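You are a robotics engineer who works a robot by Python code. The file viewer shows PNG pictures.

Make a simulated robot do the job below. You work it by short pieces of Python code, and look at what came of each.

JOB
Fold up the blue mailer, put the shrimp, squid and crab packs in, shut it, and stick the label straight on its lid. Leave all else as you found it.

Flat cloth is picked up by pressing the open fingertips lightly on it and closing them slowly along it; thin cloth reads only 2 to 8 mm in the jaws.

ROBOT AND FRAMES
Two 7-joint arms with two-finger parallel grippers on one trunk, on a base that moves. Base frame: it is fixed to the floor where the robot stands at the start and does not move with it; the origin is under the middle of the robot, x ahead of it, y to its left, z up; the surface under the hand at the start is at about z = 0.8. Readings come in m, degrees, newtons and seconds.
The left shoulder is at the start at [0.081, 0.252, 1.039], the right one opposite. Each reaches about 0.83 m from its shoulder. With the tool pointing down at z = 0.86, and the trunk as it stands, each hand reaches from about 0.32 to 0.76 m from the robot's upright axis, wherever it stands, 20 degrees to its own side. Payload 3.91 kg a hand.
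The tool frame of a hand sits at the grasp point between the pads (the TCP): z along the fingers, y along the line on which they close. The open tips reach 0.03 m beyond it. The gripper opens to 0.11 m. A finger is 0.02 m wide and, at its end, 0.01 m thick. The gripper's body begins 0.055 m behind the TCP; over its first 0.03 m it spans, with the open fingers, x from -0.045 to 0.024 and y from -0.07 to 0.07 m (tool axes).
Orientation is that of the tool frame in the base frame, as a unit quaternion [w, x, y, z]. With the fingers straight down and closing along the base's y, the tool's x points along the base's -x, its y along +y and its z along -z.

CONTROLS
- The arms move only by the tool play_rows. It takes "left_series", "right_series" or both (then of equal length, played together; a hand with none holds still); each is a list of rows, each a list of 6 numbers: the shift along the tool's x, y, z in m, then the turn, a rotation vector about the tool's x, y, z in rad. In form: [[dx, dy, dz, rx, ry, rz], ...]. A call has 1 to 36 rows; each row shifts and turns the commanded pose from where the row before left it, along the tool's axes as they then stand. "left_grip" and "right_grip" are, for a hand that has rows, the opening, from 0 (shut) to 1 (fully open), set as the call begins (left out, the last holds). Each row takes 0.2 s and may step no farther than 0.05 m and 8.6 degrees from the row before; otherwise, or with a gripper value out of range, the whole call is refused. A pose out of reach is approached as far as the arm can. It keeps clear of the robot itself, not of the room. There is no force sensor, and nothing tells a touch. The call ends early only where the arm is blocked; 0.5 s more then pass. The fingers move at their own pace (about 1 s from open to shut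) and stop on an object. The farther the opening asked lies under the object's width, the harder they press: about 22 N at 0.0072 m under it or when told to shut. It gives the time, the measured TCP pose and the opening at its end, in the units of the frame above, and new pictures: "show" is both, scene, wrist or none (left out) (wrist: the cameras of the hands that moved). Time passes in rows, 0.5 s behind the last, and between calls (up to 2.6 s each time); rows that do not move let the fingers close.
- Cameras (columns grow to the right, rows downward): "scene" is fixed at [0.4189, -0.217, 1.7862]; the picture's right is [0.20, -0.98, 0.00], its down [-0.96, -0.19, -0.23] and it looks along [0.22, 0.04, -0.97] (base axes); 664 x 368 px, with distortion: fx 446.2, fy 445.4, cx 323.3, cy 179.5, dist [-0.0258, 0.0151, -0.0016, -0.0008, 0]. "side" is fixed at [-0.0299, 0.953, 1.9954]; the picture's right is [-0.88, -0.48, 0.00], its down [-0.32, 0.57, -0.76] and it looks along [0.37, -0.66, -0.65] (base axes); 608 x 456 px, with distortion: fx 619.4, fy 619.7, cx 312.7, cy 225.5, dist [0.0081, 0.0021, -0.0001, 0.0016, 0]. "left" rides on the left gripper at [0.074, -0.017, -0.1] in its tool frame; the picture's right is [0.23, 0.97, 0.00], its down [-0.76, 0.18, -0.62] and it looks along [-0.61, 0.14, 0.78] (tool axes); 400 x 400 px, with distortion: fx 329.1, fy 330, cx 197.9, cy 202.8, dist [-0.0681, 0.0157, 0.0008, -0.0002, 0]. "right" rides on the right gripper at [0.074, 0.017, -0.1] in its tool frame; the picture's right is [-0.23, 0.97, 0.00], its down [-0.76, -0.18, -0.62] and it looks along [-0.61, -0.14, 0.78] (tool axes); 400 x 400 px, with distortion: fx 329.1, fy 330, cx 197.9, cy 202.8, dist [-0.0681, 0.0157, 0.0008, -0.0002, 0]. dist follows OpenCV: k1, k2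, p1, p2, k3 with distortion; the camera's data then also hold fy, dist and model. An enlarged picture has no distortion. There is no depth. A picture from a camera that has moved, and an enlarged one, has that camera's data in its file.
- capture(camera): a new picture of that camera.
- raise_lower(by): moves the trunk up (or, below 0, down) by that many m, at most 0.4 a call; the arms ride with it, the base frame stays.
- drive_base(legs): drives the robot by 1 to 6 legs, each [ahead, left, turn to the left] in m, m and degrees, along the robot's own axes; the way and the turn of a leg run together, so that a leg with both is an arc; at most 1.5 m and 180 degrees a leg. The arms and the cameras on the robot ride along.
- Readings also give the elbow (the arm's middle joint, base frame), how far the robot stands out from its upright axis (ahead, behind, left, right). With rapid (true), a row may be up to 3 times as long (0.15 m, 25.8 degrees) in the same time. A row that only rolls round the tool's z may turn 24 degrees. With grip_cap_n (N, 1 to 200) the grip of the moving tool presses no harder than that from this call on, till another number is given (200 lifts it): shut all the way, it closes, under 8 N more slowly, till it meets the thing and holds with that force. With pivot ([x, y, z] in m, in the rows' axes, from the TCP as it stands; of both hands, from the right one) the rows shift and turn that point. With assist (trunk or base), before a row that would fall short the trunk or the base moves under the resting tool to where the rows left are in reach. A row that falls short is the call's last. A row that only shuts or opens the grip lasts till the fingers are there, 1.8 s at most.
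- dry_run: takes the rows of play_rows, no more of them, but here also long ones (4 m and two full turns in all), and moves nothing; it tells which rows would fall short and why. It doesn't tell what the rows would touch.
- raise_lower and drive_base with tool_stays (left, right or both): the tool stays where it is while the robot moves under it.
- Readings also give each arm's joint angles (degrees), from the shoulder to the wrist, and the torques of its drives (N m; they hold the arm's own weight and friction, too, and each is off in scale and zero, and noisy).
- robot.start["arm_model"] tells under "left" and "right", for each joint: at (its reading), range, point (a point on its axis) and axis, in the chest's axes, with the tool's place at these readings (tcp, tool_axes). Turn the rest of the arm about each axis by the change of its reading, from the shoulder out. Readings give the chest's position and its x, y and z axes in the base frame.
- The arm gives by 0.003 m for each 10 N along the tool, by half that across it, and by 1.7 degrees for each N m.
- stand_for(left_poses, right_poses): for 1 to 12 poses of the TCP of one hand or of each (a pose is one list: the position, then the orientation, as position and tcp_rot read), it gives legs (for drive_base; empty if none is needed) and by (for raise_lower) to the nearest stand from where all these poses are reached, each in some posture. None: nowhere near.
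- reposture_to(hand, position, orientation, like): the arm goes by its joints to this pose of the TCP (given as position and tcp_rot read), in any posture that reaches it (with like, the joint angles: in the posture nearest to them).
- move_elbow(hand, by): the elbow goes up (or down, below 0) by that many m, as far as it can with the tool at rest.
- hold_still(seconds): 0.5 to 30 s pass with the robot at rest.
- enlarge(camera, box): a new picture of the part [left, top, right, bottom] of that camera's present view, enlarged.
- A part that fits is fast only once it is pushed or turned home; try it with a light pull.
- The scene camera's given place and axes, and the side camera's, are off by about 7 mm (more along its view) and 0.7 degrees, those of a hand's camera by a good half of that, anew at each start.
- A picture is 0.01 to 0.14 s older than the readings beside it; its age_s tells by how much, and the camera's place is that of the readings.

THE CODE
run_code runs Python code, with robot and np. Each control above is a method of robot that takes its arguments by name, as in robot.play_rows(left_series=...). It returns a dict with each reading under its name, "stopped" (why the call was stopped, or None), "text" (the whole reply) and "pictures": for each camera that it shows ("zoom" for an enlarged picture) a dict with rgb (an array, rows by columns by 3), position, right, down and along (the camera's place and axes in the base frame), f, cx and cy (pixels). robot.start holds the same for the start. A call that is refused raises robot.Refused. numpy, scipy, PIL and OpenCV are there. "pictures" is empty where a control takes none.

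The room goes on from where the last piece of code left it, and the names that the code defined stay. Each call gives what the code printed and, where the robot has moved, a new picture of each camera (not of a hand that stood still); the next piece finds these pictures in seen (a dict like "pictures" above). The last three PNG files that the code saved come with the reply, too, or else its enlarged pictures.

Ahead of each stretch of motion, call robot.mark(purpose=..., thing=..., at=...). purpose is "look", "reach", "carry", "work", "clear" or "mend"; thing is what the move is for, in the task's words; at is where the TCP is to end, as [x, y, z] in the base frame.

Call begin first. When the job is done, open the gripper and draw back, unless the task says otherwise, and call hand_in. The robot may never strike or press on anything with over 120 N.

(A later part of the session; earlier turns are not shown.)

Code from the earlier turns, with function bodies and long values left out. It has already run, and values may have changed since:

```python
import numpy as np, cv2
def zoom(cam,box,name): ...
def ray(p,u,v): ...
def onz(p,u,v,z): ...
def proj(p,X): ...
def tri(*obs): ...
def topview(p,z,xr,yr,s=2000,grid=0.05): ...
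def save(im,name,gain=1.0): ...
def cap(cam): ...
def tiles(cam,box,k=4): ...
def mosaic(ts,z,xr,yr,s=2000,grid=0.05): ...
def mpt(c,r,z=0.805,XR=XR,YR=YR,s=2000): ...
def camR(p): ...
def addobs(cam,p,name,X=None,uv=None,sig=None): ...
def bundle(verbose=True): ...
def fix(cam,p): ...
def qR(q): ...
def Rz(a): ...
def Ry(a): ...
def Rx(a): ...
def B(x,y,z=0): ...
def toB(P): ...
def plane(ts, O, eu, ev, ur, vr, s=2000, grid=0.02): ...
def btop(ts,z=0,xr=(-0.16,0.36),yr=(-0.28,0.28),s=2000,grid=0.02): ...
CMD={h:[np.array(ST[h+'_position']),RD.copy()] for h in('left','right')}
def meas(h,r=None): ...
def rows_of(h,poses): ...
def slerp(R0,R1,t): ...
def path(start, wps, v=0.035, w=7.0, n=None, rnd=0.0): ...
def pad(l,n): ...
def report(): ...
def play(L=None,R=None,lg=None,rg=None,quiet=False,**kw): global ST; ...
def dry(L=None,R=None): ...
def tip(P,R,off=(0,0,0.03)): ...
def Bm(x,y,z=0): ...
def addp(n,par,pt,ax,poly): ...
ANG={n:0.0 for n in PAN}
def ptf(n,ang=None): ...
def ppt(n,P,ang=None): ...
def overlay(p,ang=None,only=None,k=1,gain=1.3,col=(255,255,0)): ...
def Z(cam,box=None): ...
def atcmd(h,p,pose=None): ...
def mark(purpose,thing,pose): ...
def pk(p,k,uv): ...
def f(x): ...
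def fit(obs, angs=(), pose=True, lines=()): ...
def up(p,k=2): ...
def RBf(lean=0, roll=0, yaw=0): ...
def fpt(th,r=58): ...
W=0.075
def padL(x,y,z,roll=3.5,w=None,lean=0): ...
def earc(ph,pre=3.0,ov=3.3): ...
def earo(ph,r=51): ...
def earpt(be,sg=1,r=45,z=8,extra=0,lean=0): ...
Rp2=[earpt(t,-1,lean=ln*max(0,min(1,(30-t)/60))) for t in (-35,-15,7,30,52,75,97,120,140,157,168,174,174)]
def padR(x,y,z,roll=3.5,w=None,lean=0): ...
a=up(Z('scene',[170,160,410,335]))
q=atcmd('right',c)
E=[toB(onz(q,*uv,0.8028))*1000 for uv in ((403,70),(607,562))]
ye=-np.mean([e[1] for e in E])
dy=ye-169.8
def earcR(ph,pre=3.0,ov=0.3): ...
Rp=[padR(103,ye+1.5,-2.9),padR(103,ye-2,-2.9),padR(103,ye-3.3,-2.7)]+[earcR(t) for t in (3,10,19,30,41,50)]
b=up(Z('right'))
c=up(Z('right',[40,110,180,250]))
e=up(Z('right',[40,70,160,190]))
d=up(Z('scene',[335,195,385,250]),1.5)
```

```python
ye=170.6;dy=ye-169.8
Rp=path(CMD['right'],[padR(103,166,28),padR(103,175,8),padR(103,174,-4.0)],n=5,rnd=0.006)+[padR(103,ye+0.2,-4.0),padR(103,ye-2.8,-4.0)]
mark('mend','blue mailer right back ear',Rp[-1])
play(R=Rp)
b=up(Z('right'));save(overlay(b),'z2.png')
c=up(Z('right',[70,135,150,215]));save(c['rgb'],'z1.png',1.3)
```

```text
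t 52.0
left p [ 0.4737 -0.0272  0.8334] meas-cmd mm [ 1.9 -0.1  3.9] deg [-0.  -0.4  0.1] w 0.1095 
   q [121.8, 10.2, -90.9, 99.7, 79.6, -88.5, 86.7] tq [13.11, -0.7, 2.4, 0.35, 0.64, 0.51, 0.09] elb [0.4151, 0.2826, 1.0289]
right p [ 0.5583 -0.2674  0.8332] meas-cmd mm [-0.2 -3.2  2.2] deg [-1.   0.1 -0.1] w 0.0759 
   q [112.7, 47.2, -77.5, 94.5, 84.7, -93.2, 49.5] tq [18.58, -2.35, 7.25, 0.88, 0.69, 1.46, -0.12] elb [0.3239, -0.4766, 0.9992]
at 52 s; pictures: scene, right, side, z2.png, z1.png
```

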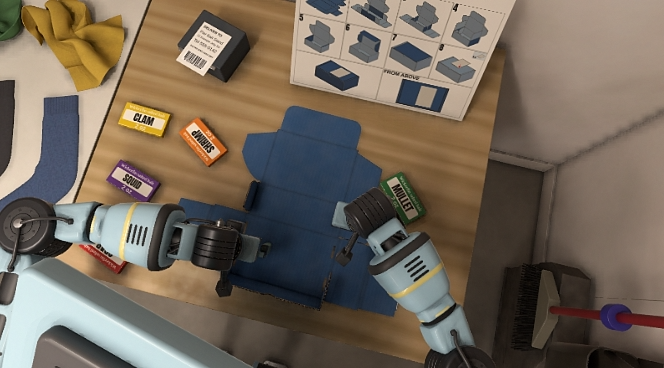

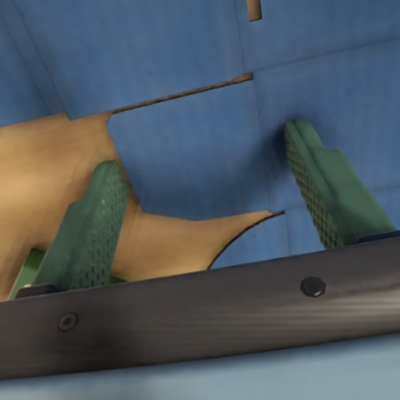

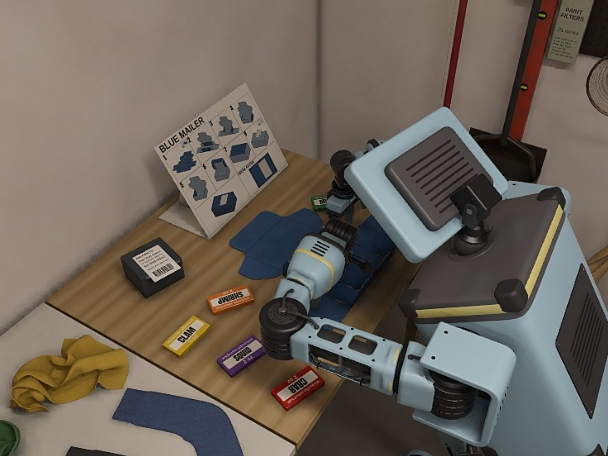

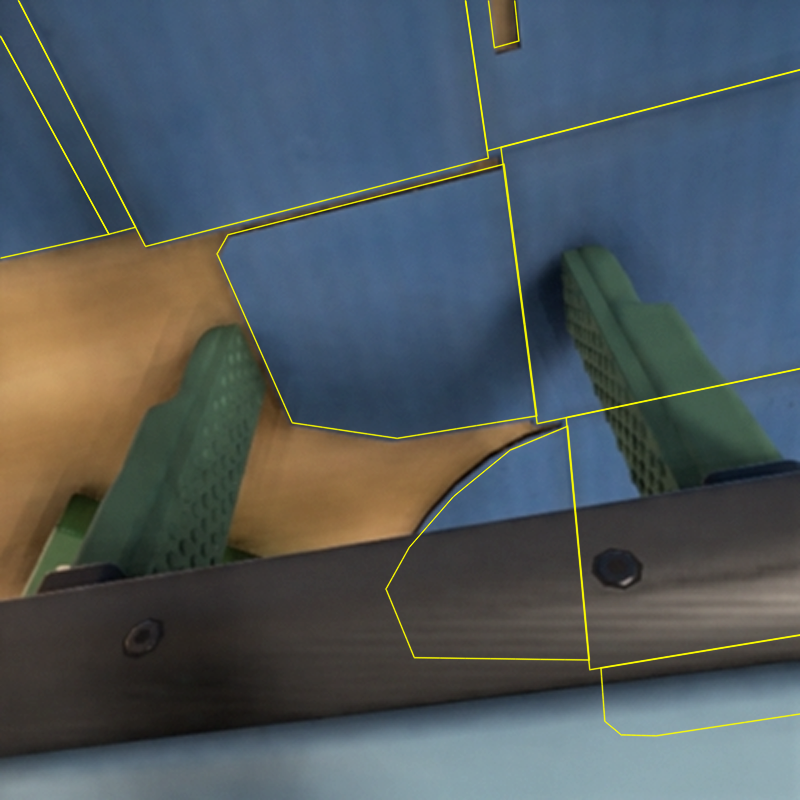

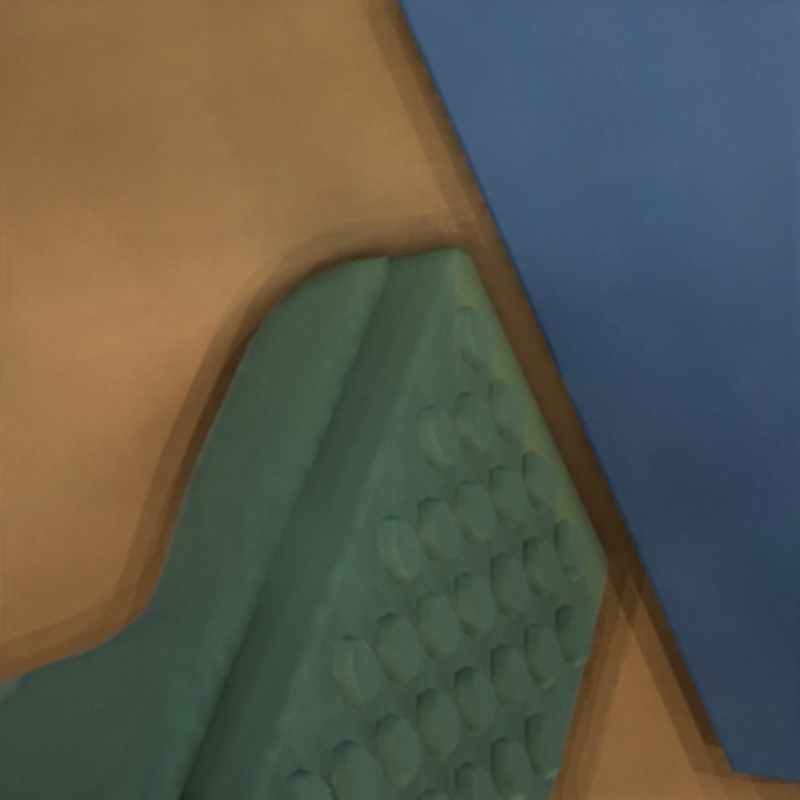

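```python
Rp=[padR(103,ye-5,-3.2),padR(103,ye-5.5,-2.8),padR(103,ye-5.5,-2.8)]+[earcR(2,5.3,0),earcR(6,5,0),earcR(13,4.5,0),earcR(22,4,0)]
mark('work','blue mailer right back ear',Rp[-1])
play(R=Rp)
ANG['beR']=22
b=up(Z('right'));save(overlay(b),'z2.png')
c=up(Z('right',[70,135,150,215]));save(c['rgb'],'z1.png',1.3)
```

```text
t 53.9
left p [ 0.4735 -0.0269  0.8334] meas-cmd mm [1.7 0.2 3.9] deg [ 0.1 -0.4  0.1] w 0.1099 
   q [121.8, 10.1, -90.9, 99.7, 79.7, -88.6, 86.8] tq [12.82, 0.0, 3.22, 0.62, 0.31, 0.68, 0.12] elb [0.4151, 0.2826, 1.0289]
right p [ 0.558  -0.2598  0.8549] meas-cmd mm [-0.7 -0.7 -1. ] deg [-0.2  0.1  0.2] w 0.0748 
   q [114.4, 46.6, -75.9, 94.8, 86.5, -95.4, 50.2] tq [20.6, 1.28, 9.07, 0.74, 0.21, 0.18, -0.1] elb [0.3294, -0.4723, 1.0054]
at 54 s; pictures: scene, right, side, z2.png, z1.png
```

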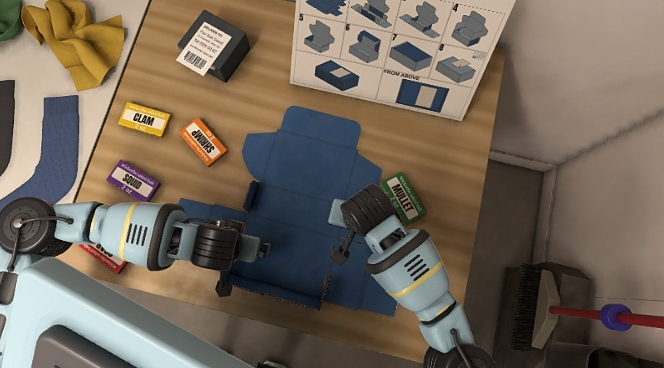

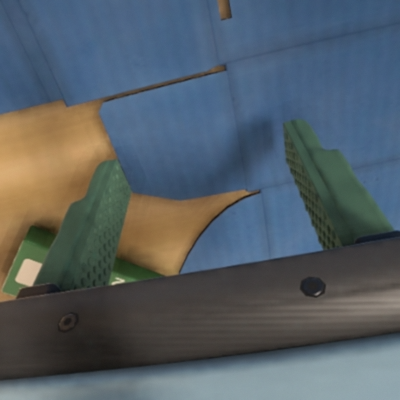

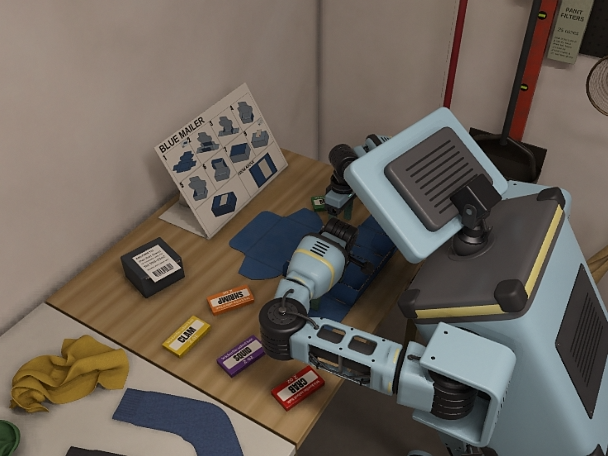

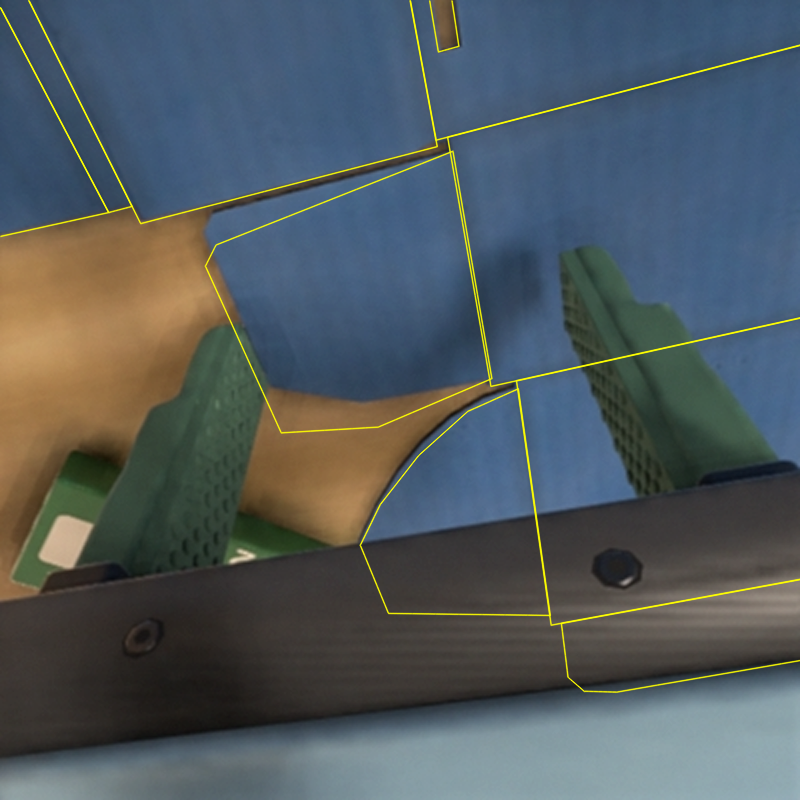

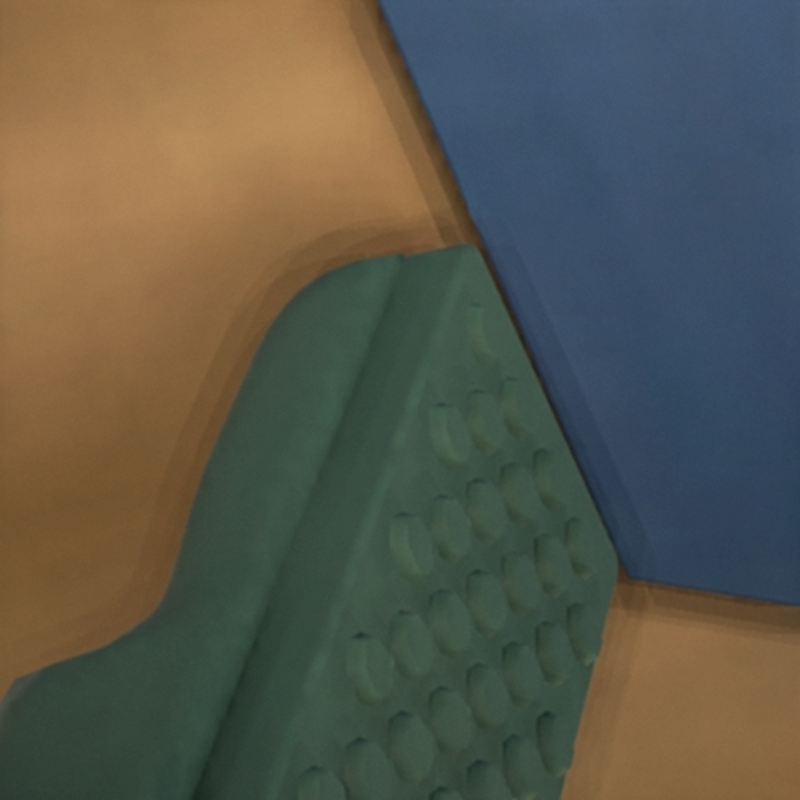

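```python
Rp=path(CMD['right'],[padR(103,174,7),padR(103,173.5,-2.9)],n=3,rnd=0.004)+[padR(103,ye-1,-2.9),padR(103,ye-3.5,-2.9),padR(103,ye-3.5,-2.9)]
Rp+=[earcR(26,2.0,0),earcR(55,1.5,0),earcR(58,1.0,0)]+[padR(103,163,42),padR(103,175,16),padR(103,174,-1)]
mark('mend','blue mailer right back ear',Rp[-1])
play(R=Rp)
ANG['beR']=0
b=up(Z('right'));save(overlay(b),'z2.png')
```

```text
t 56.6
left p [ 0.4735 -0.0269  0.8334] meas-cmd mm [1.7 0.2 3.9] deg [ 0.1 -0.4  0.1] w 0.1099 
   q [122.0, 10.2, -90.8, 99.8, 79.9, -88.8, 86.9] tq [12.43, -1.12, 2.53, 0.0, 0.1, 0.71, 0.01] elb [0.4121, 0.2806, 1.027]
right p [ 0.5581 -0.2722  0.8332] meas-cmd mm [-0.  -1.8 -0.8] deg [-0.2  0.2  0.1] w 0.0748 
   q [113.5, 48.2, -78.0, 94.7, 86.0, -92.4, 48.5] tq [20.67, 1.3, 8.73, 0.78, 0.04, 0.12, -0.07] elb [0.3216, -0.4829, 0.9992]
at 57 s; pictures: scene, right, side, z2.png
```

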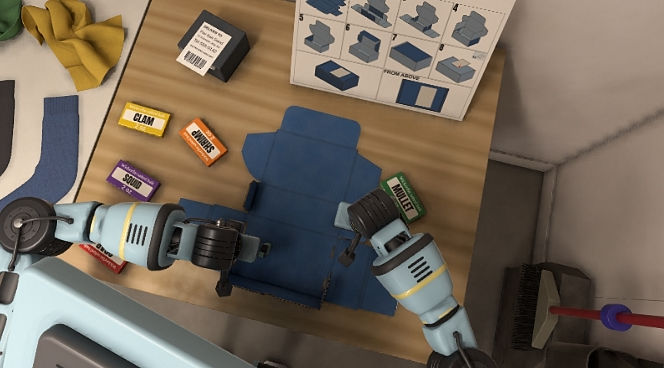

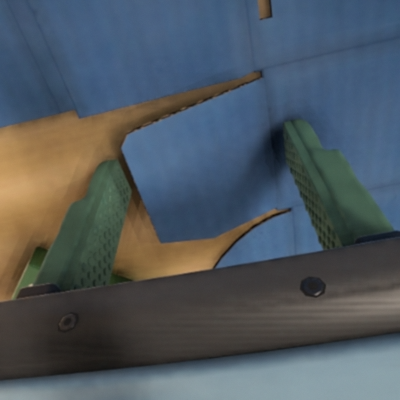

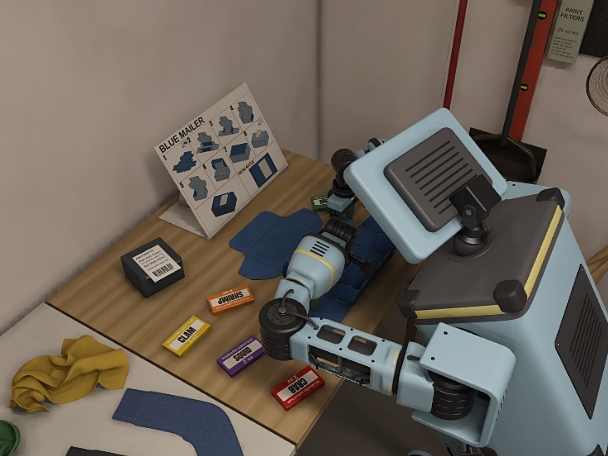

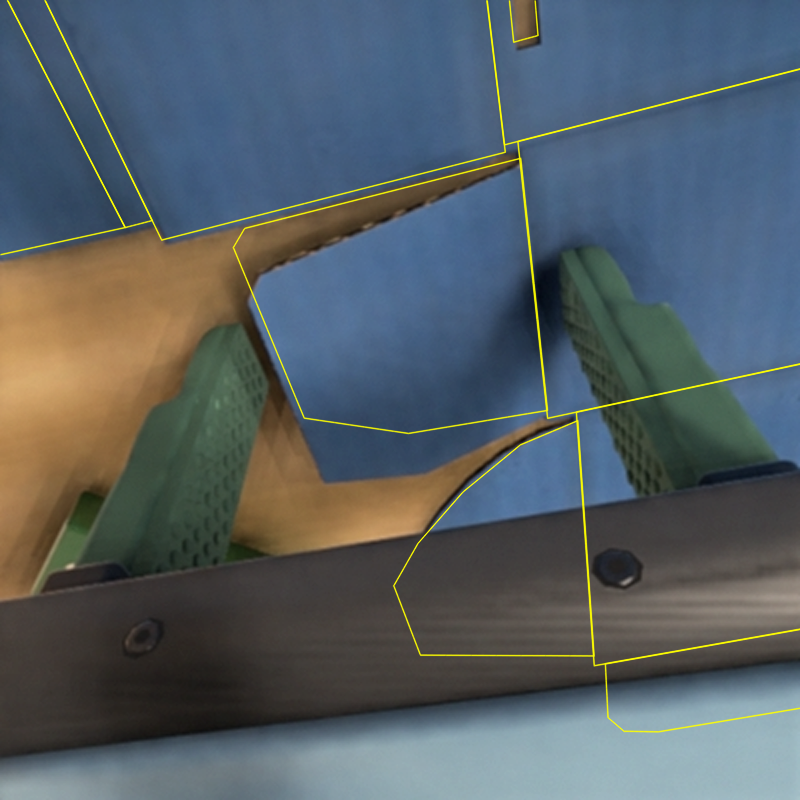

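```python
def earoR(ph,r=51):
    t=np.radians(ph); return padR(103,dy+105.3+r*np.cos(t)+1.35*np.sin(t),-1.3+r*np.sin(t)-1.35*np.cos(t))
Rp=[padR(103,167,11)]+[earcR(t,1.5,9) for t in (30,44,58)]+[padR(103,128,49),padR(103,115,51)]+[earoR(t) for t in (97,114,131,148,162,170,173,173)]+[earoR(t) for t in (165,147,124,100)]+[padR(105,122,50)]
mark('work','blue mailer right back ear',Rp[-1])
play(R=Rp)
ANG['beR']=90
b=up(Z('right'));save(overlay(b),'z2.png')
def earhand(th,lam,a=48,o=42,y=-106,dz=0):
    t=np.radians(th); return tip(Bm(69+a*np.cos(t)-o*np.sin(t),y,-1.3+a*np.sin(t)+o*np.cos(t)+dz),RBf(lam),(0,0,0.015))
Rp=path(CMD['right'],[earhand(0,-28)],n=6)
arc=[earhand(t,l) for t,l in ((4,-28),(12,-28),(21,-28),(30,-28),(38,-22),(46,-14),(54,-6),(62,2),(70,10),(78,18),(86,26),(90,30))]
dry(R=Rp+arc)
```

```text
t 60.9
left p [ 0.4735 -0.0269  0.8334] meas-cmd mm [1.7 0.2 3.9] deg [ 0.1 -0.4  0.1] w 0.1099 
   q [121.8, 10.2, -90.9, 99.7, 79.7, -88.6, 86.9] tq [13.1, -0.69, 2.61, -0.29, 0.2, 0.51, 0.07] elb [0.4122, 0.2826, 1.0291]
right p [ 0.5628 -0.2179  0.8817] meas-cmd mm [-0.1  0.7 -3.3] deg [0.1 0.2 0.1] w 0.0748 
   q [117.7, 40.9, -76.0, 93.2, 88.3, -97.7, 54.7] tq [21.82, 0.24, 8.29, -0.08, -0.03, -0.03, -0.08] elb [0.3516, -0.447, 1.0177]
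every row is in reach
at 61 s; pictures: scene, right, side, z2.png
```

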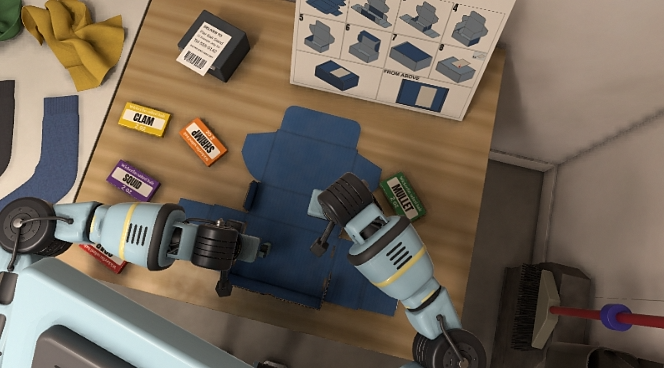

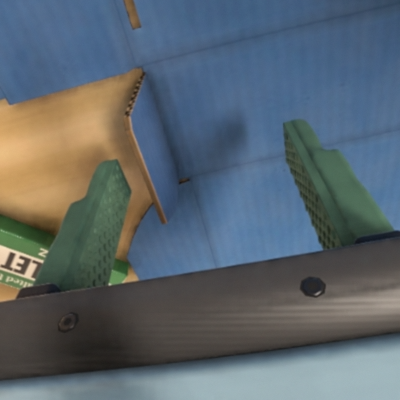

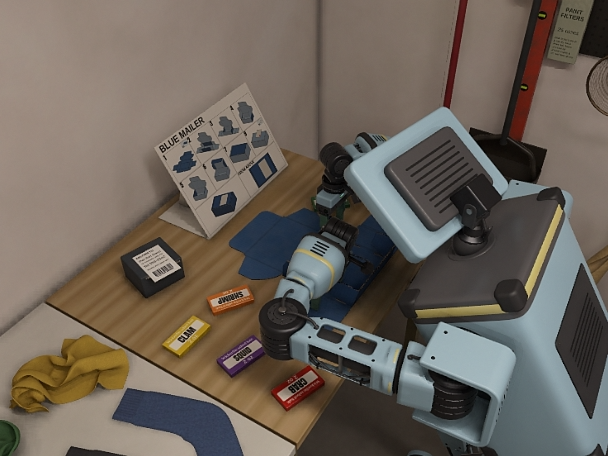

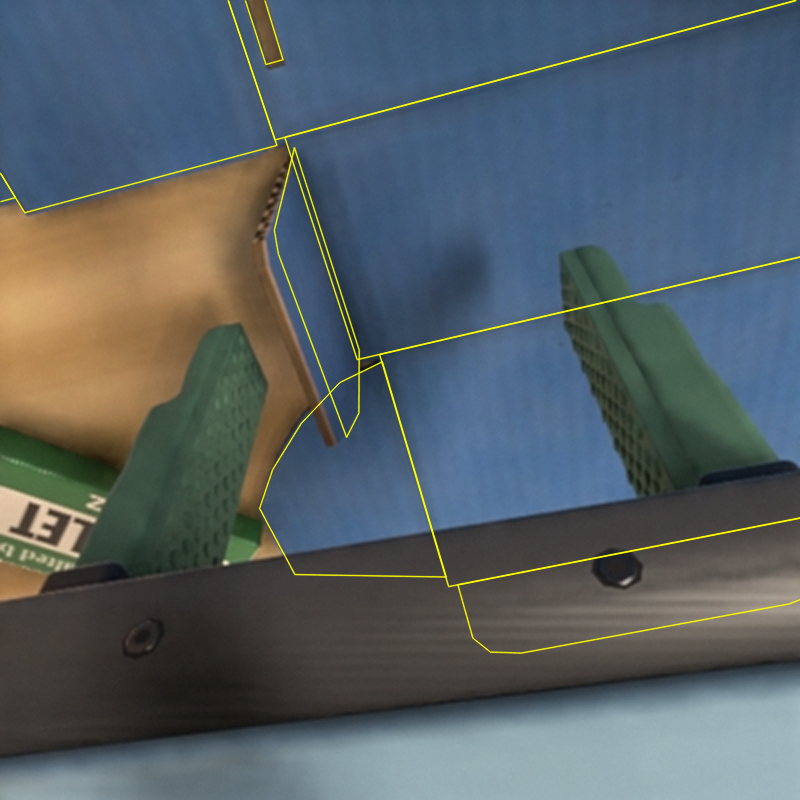

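```python
Rp=path(CMD['right'],[earhand(0,-28,y=-106.3)],n=6)
mark('reach','blue mailer right back ear',Rp[-1])
play(R=Rp,rg=0.4,quiet=True)
play(R=[Rp[-1]],rg=0.0,grip_cap_n=8)
b=up(Z('right'));save(overlay(b),'z2.png')
```

```text
t 65.9
left p [ 0.4735 -0.0271  0.8334] meas-cmd mm [ 1.7 -0.   3.9] deg [ 0.1 -0.4  0.1] w 0.1099 
   q [121.9, 10.2, -90.8, 99.8, 79.8, -88.7, 86.9] tq [12.24, 0.19, 2.58, 0.16, 0.27, 0.53, 0.11] elb [0.4152, 0.2809, 1.0262]
right p [ 0.5794 -0.239   0.8574] meas-cmd mm [-1.5  0.5  0.7] deg [ 0.3  0.  -0.2] w 0.0026 
   q [123.1, 27.3, -91.5, 58.5, 107.2, -111.0, 37.2] tq [25.46, 1.08, 6.14, -0.54, 0.02, -0.93, -0.11] elb [0.3903, -0.3799, 1.0303]
at 66 s; pictures: scene, right, side, z2.png
```

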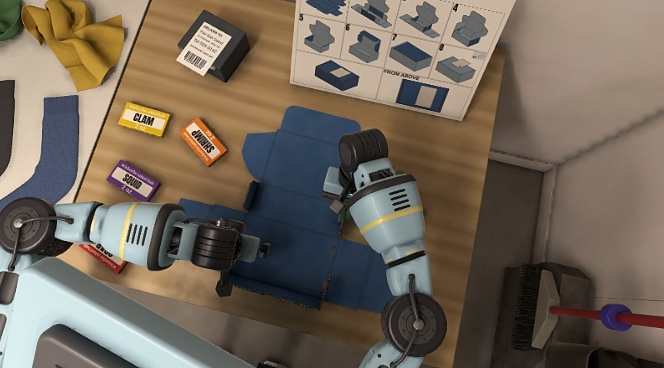

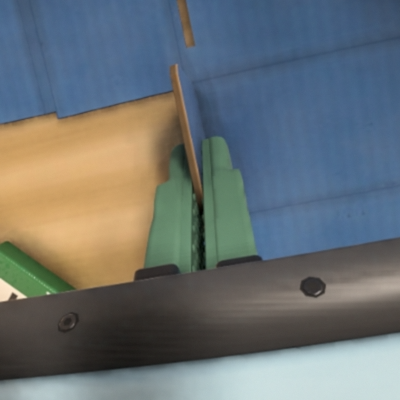

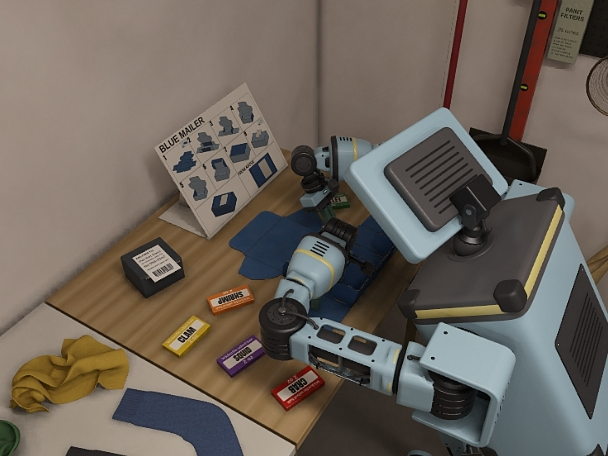

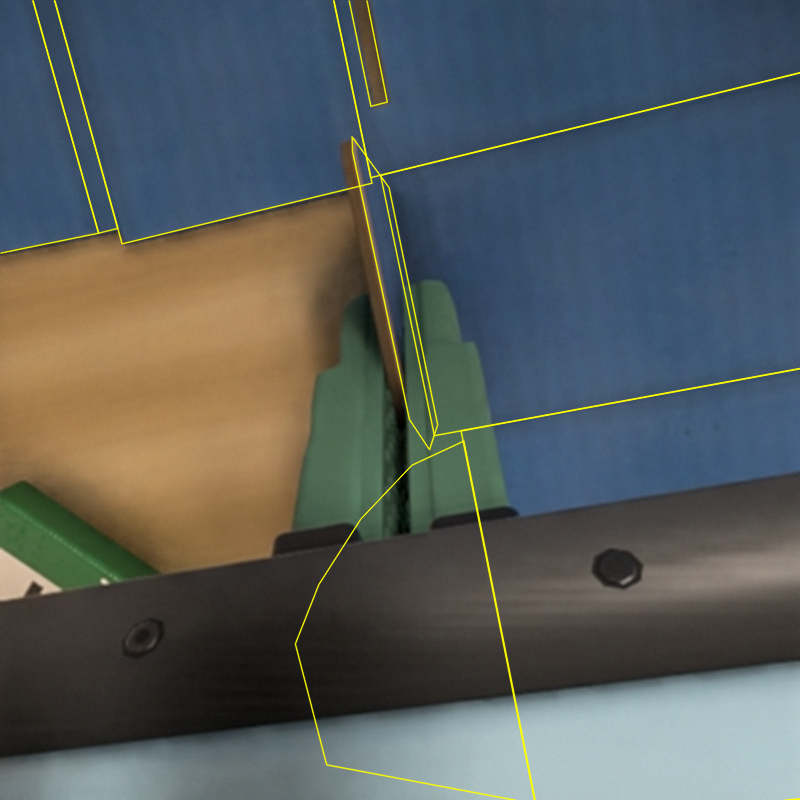

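```python
arc=[earhand(t,l,y=-106.3) for t,l in ((4,-28),(12,-28),(21,-28),(30,-28),(38,-22),(46,-14),(54,-6),(62,2),(70,10),(78,18),(85,25),(89,29))]
mark('work','blue mailer back wall',arc[-1])
play(R=arc)
ANG['back']=88
a=up(Z('scene',[170,160,410,335]));b=up(Z('right'));c=up(Z('left'))
save(overlay(a),'z1.png');save(overlay(b),'z2.png');save(overlay(c),'z3.png')
```

```text
t 68.7
left p [ 0.4705 -0.0277  0.8335] meas-cmd mm [-1.3 -0.6  4. ] deg [-0.1 -0.1 -0.6] w 0.1094 
   q [121.7, 10.1, -91.0, 99.7, 79.9, -88.4, 86.1] tq [12.96, 2.01, 2.73, -0.91, -0.37, 0.3, 0.41] elb [0.4148, 0.2817, 1.0273]
right p [ 0.4757 -0.236   0.8703] meas-cmd mm [-1.8 -2.   7. ] deg [ 0.1 -0.4 -0.7] w 0.003 
   q [131.6, 58.2, -100.1, 134.4, 61.4, -80.2, 83.5] tq [9.48, -2.96, 4.11, 0.66, 0.57, 1.17, -0.15] elb [0.2804, -0.5215, 1.0635]
at 69 s; pictures: scene, right, side, z1.png, z2.png, z3.png
```

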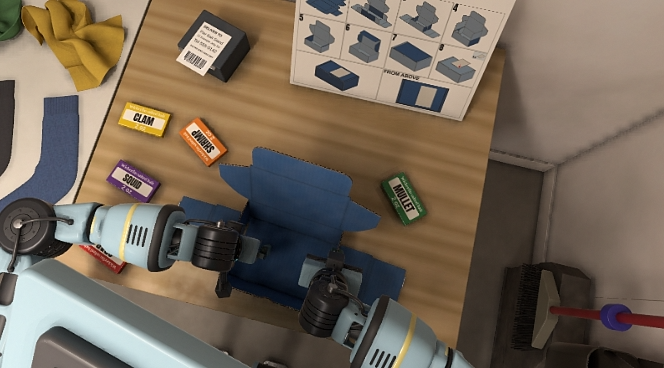

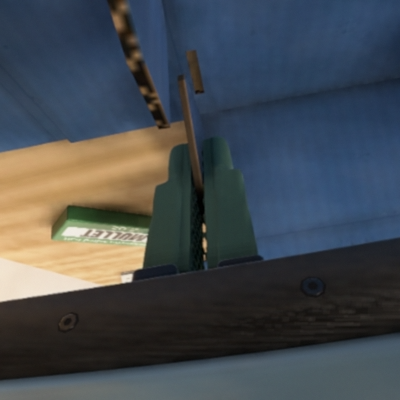

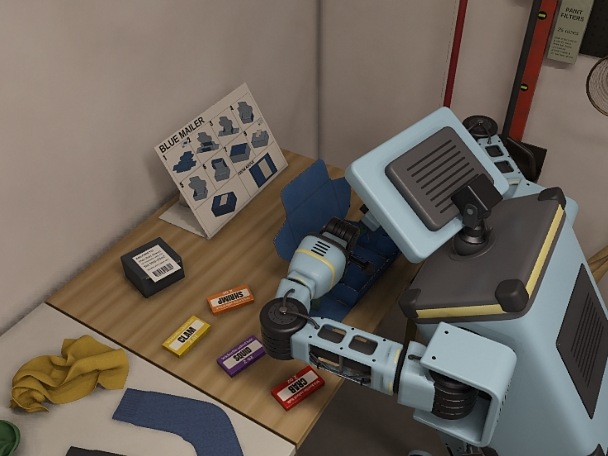

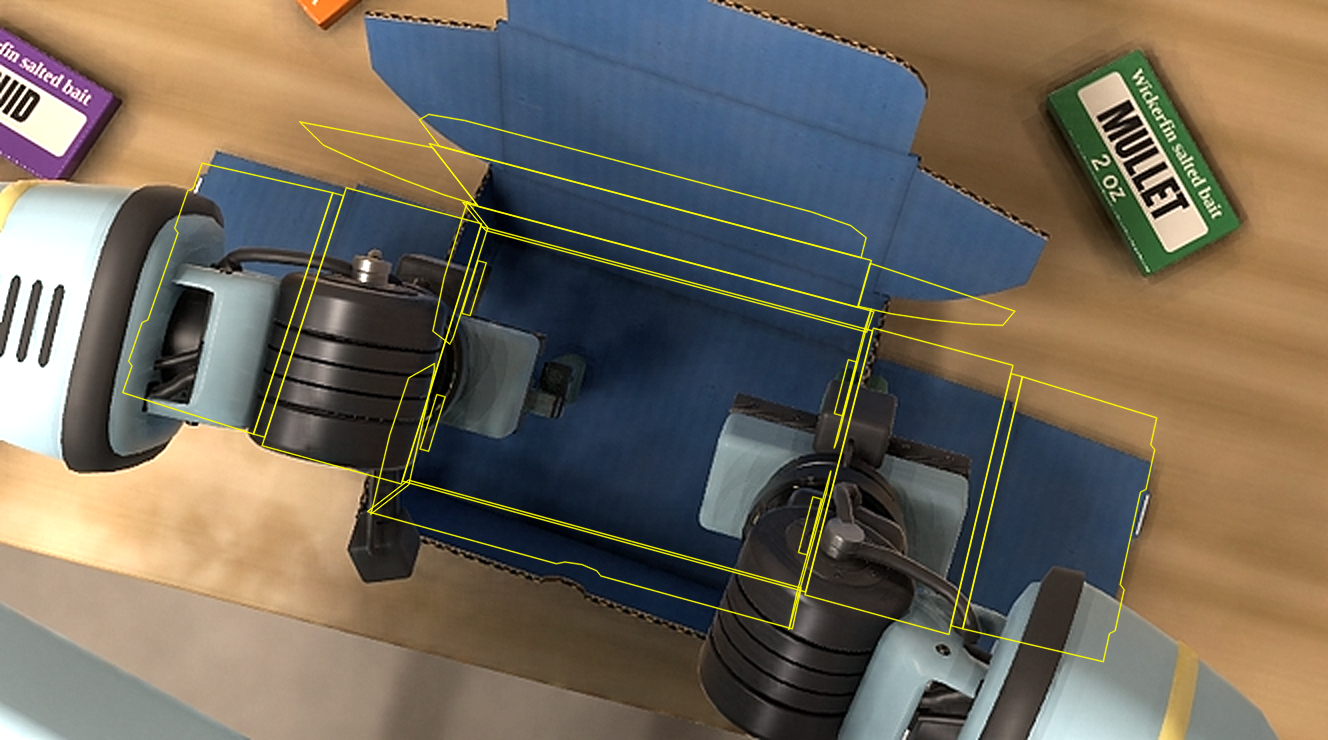

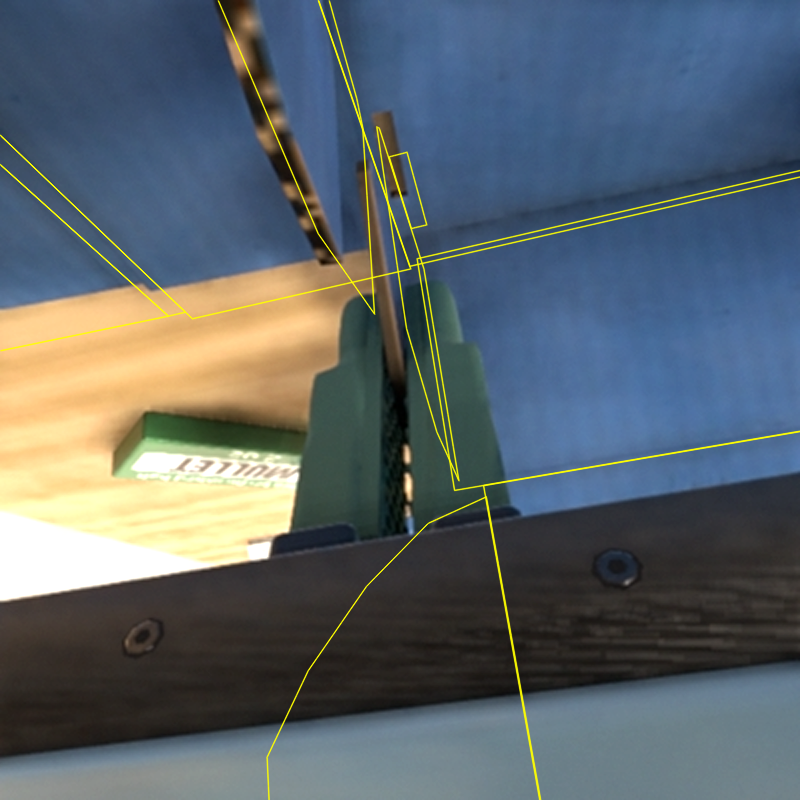

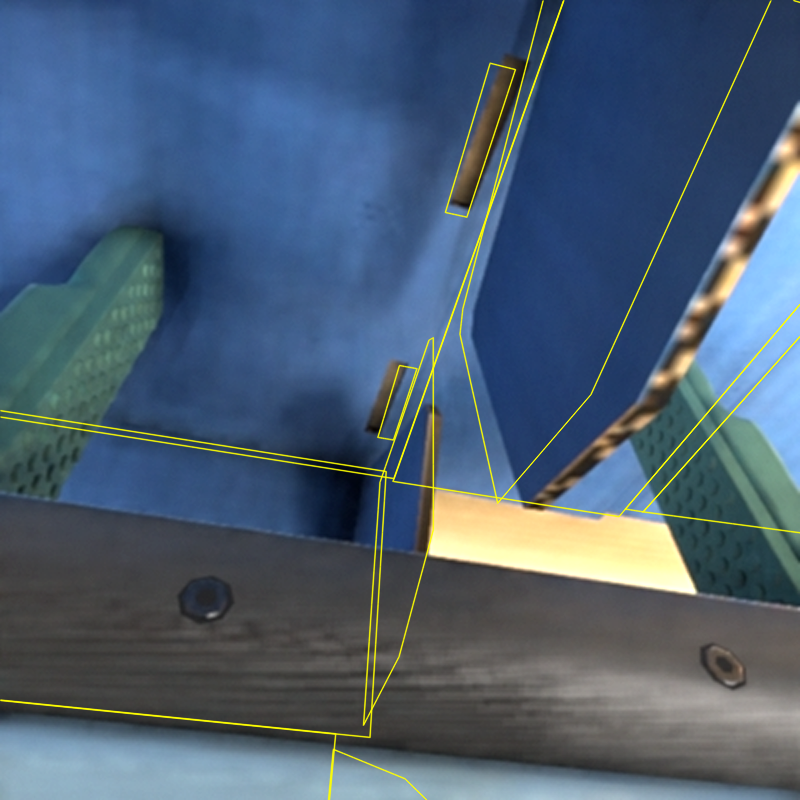

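```python
ANG['back']=72
fit([(a,(217,151),'inL',(63.3,263.5,0)),(a,(1150,462),'inR',(63.3,-263.5,0)),(a,(359,185),'outL',(70.5,184.3,0)),(a,(1011,399),'outR',(70.5,-184.3,0)),
     (a,(366,14),'flL',(249,163.5,-1)),(a,(1047,237),'flR',(249,-163.5,-1)),(a,(919,155),'lid',(279.5,-97.5,0)),(a,(499,21),'lid',(279.5,97.5,0)),(a,(888,297),'back',(144.3,-105.5,0)),(a,(489,163),'back',(144.3,105.5,0))],['back','lid','front'],
    lines=[(a,(650,617),'front',(-143.5,-11,-1.3),(-143.5,-105,-1.3)),(a,(480,556),'front',(-143.5,-11,-1.3),(-143.5,-105,-1.3))])
save(overlay(b),'z2.png');save(overlay(c),'z3.png')
for h in('left','right'):
    p,R=meas(h);print(h,toB(p+R@[0,0,0.015])*1000,toB(CMD[h][0]+CMD[h][1]@[0,0,0.015])*1000)
print(toB(ppt('beR',(69+48,-105.3-42,-1.3)))*1000)
d=up(Z('scene',[280,235,370,320]),1.5);save(d['rgb'],'z1.png',1.5)
```

```text
box [ 0.4553 -0.1269  0.8028] -6.5 {'back': np.float64(70.0), 'lid': np.float64(0.5), 'front': np.float64(76.3)} res [ 0.2  0.9  0.3 -0.1 -2.1  0.4  0.6  1.2  0.4 -1.1 -1.1  0.   0.8  1.4  0.6  1.  -0.8  0.3 -1.   0.1 -0.2  0.   1.3  0.3  0.3 -0.7  0.1 -0.7 -0.1
 -0.1 -0.5  0.5]
left [  5.9952 100.4081  15.8515] [  7.1994 101.2433  11.854 ]
right [  39.9762 -105.6586   54.4356] [  41.4692 -103.3692   47.4257]
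[  45.9728 -105.3      58.179 ]
at 69 s; pictures: z2.png, z3.png, z1.png
```

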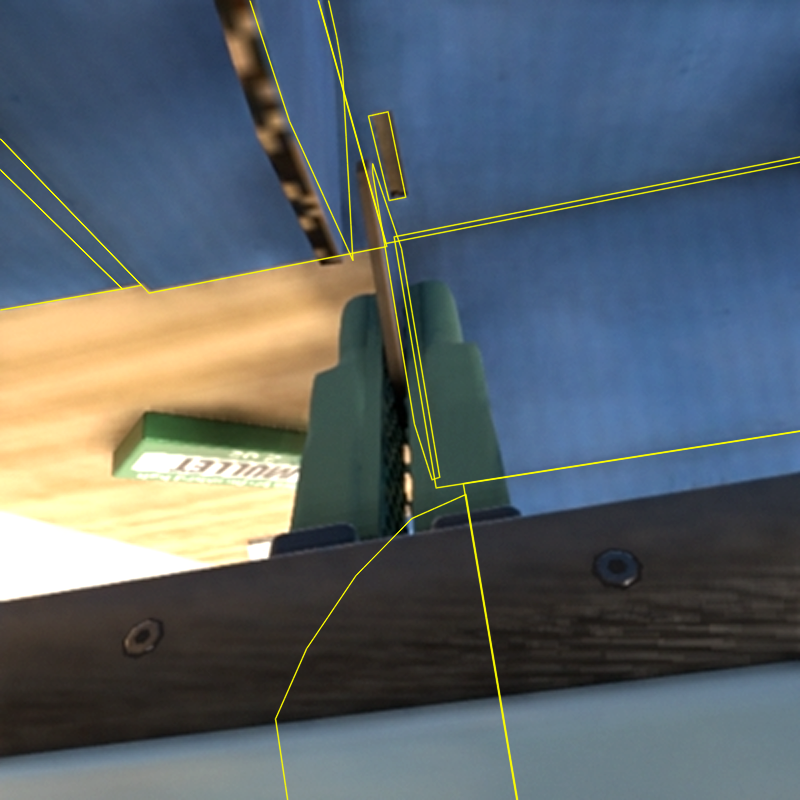

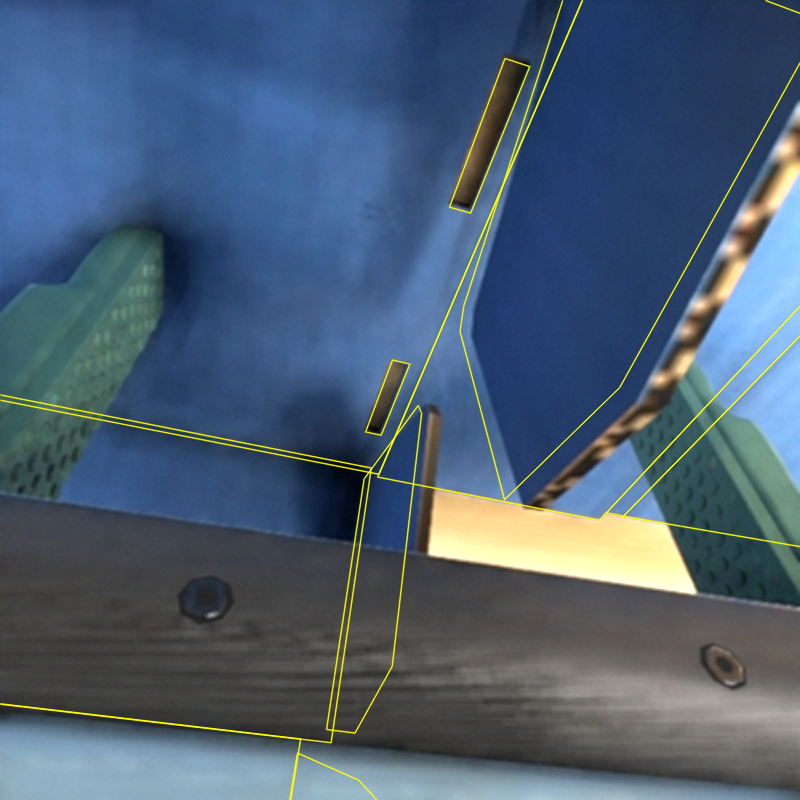

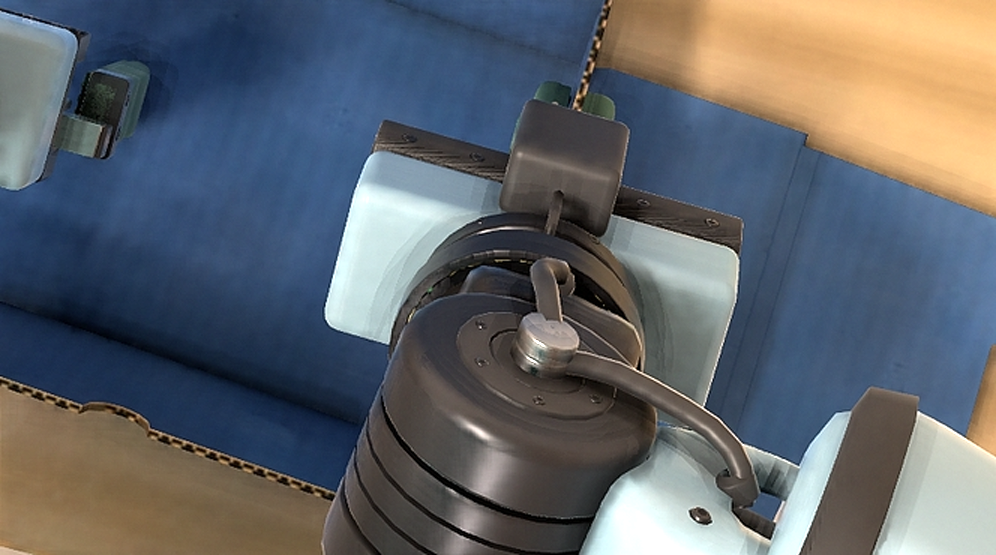

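```python
# patch in wall coordinates, from the measured pose
d=np.array([40-69,55+1.3]);t=np.radians(70);a_=d@[np.cos(t),np.sin(t)];o_=d@[-np.sin(t),np.cos(t)];print(a_,o_)
arc=[earhand(t,l,a_,o_,y=-105.5,dz=-1.5) for t,l in ((71,30),(76,32),(83,35),(90,37))]
mark('work','blue mailer back wall',arc[-1])
play(R=arc,rg=0.0,grip_cap_n=4)
ANG['back']=88
a=up(Z('scene',[170,160,410,335]));b=up(Z('right'));c=up(Z('left'))
save(overlay(a),'z1.png');save(overlay(b),'z2.png');save(overlay(c),'z3.png')
```

```text
42.98611039380224 46.50682007202649
t 69.8
left p [ 0.4709 -0.0279  0.8335] meas-cmd mm [-0.9 -0.8  4. ] deg [-0.1  0.1 -0.5] w 0.1093 
   q [121.2, 10.0, -91.2, 99.6, 79.7, -88.1, 86.2] tq [13.31, 2.63, 2.34, -1.11, -0.66, 0.24, 0.32] elb [0.4125, 0.2793, 1.0286]
right p [ 0.4564 -0.2321  0.8552] meas-cmd mm [-0.3  1.2  0.2] deg [ 0.  -0.4  0.2] w 0.0028 
   q [128.4, 58.2, -103.9, 141.9, 46.4, -83.7, 95.0] tq [11.49, 0.23, 4.95, 1.39, 0.48, -0.21, -0.09] elb [0.2818, -0.5194, 1.0523]
at 70 s; pictures: scene, right, side, z1.png, z2.png, z3.png
```

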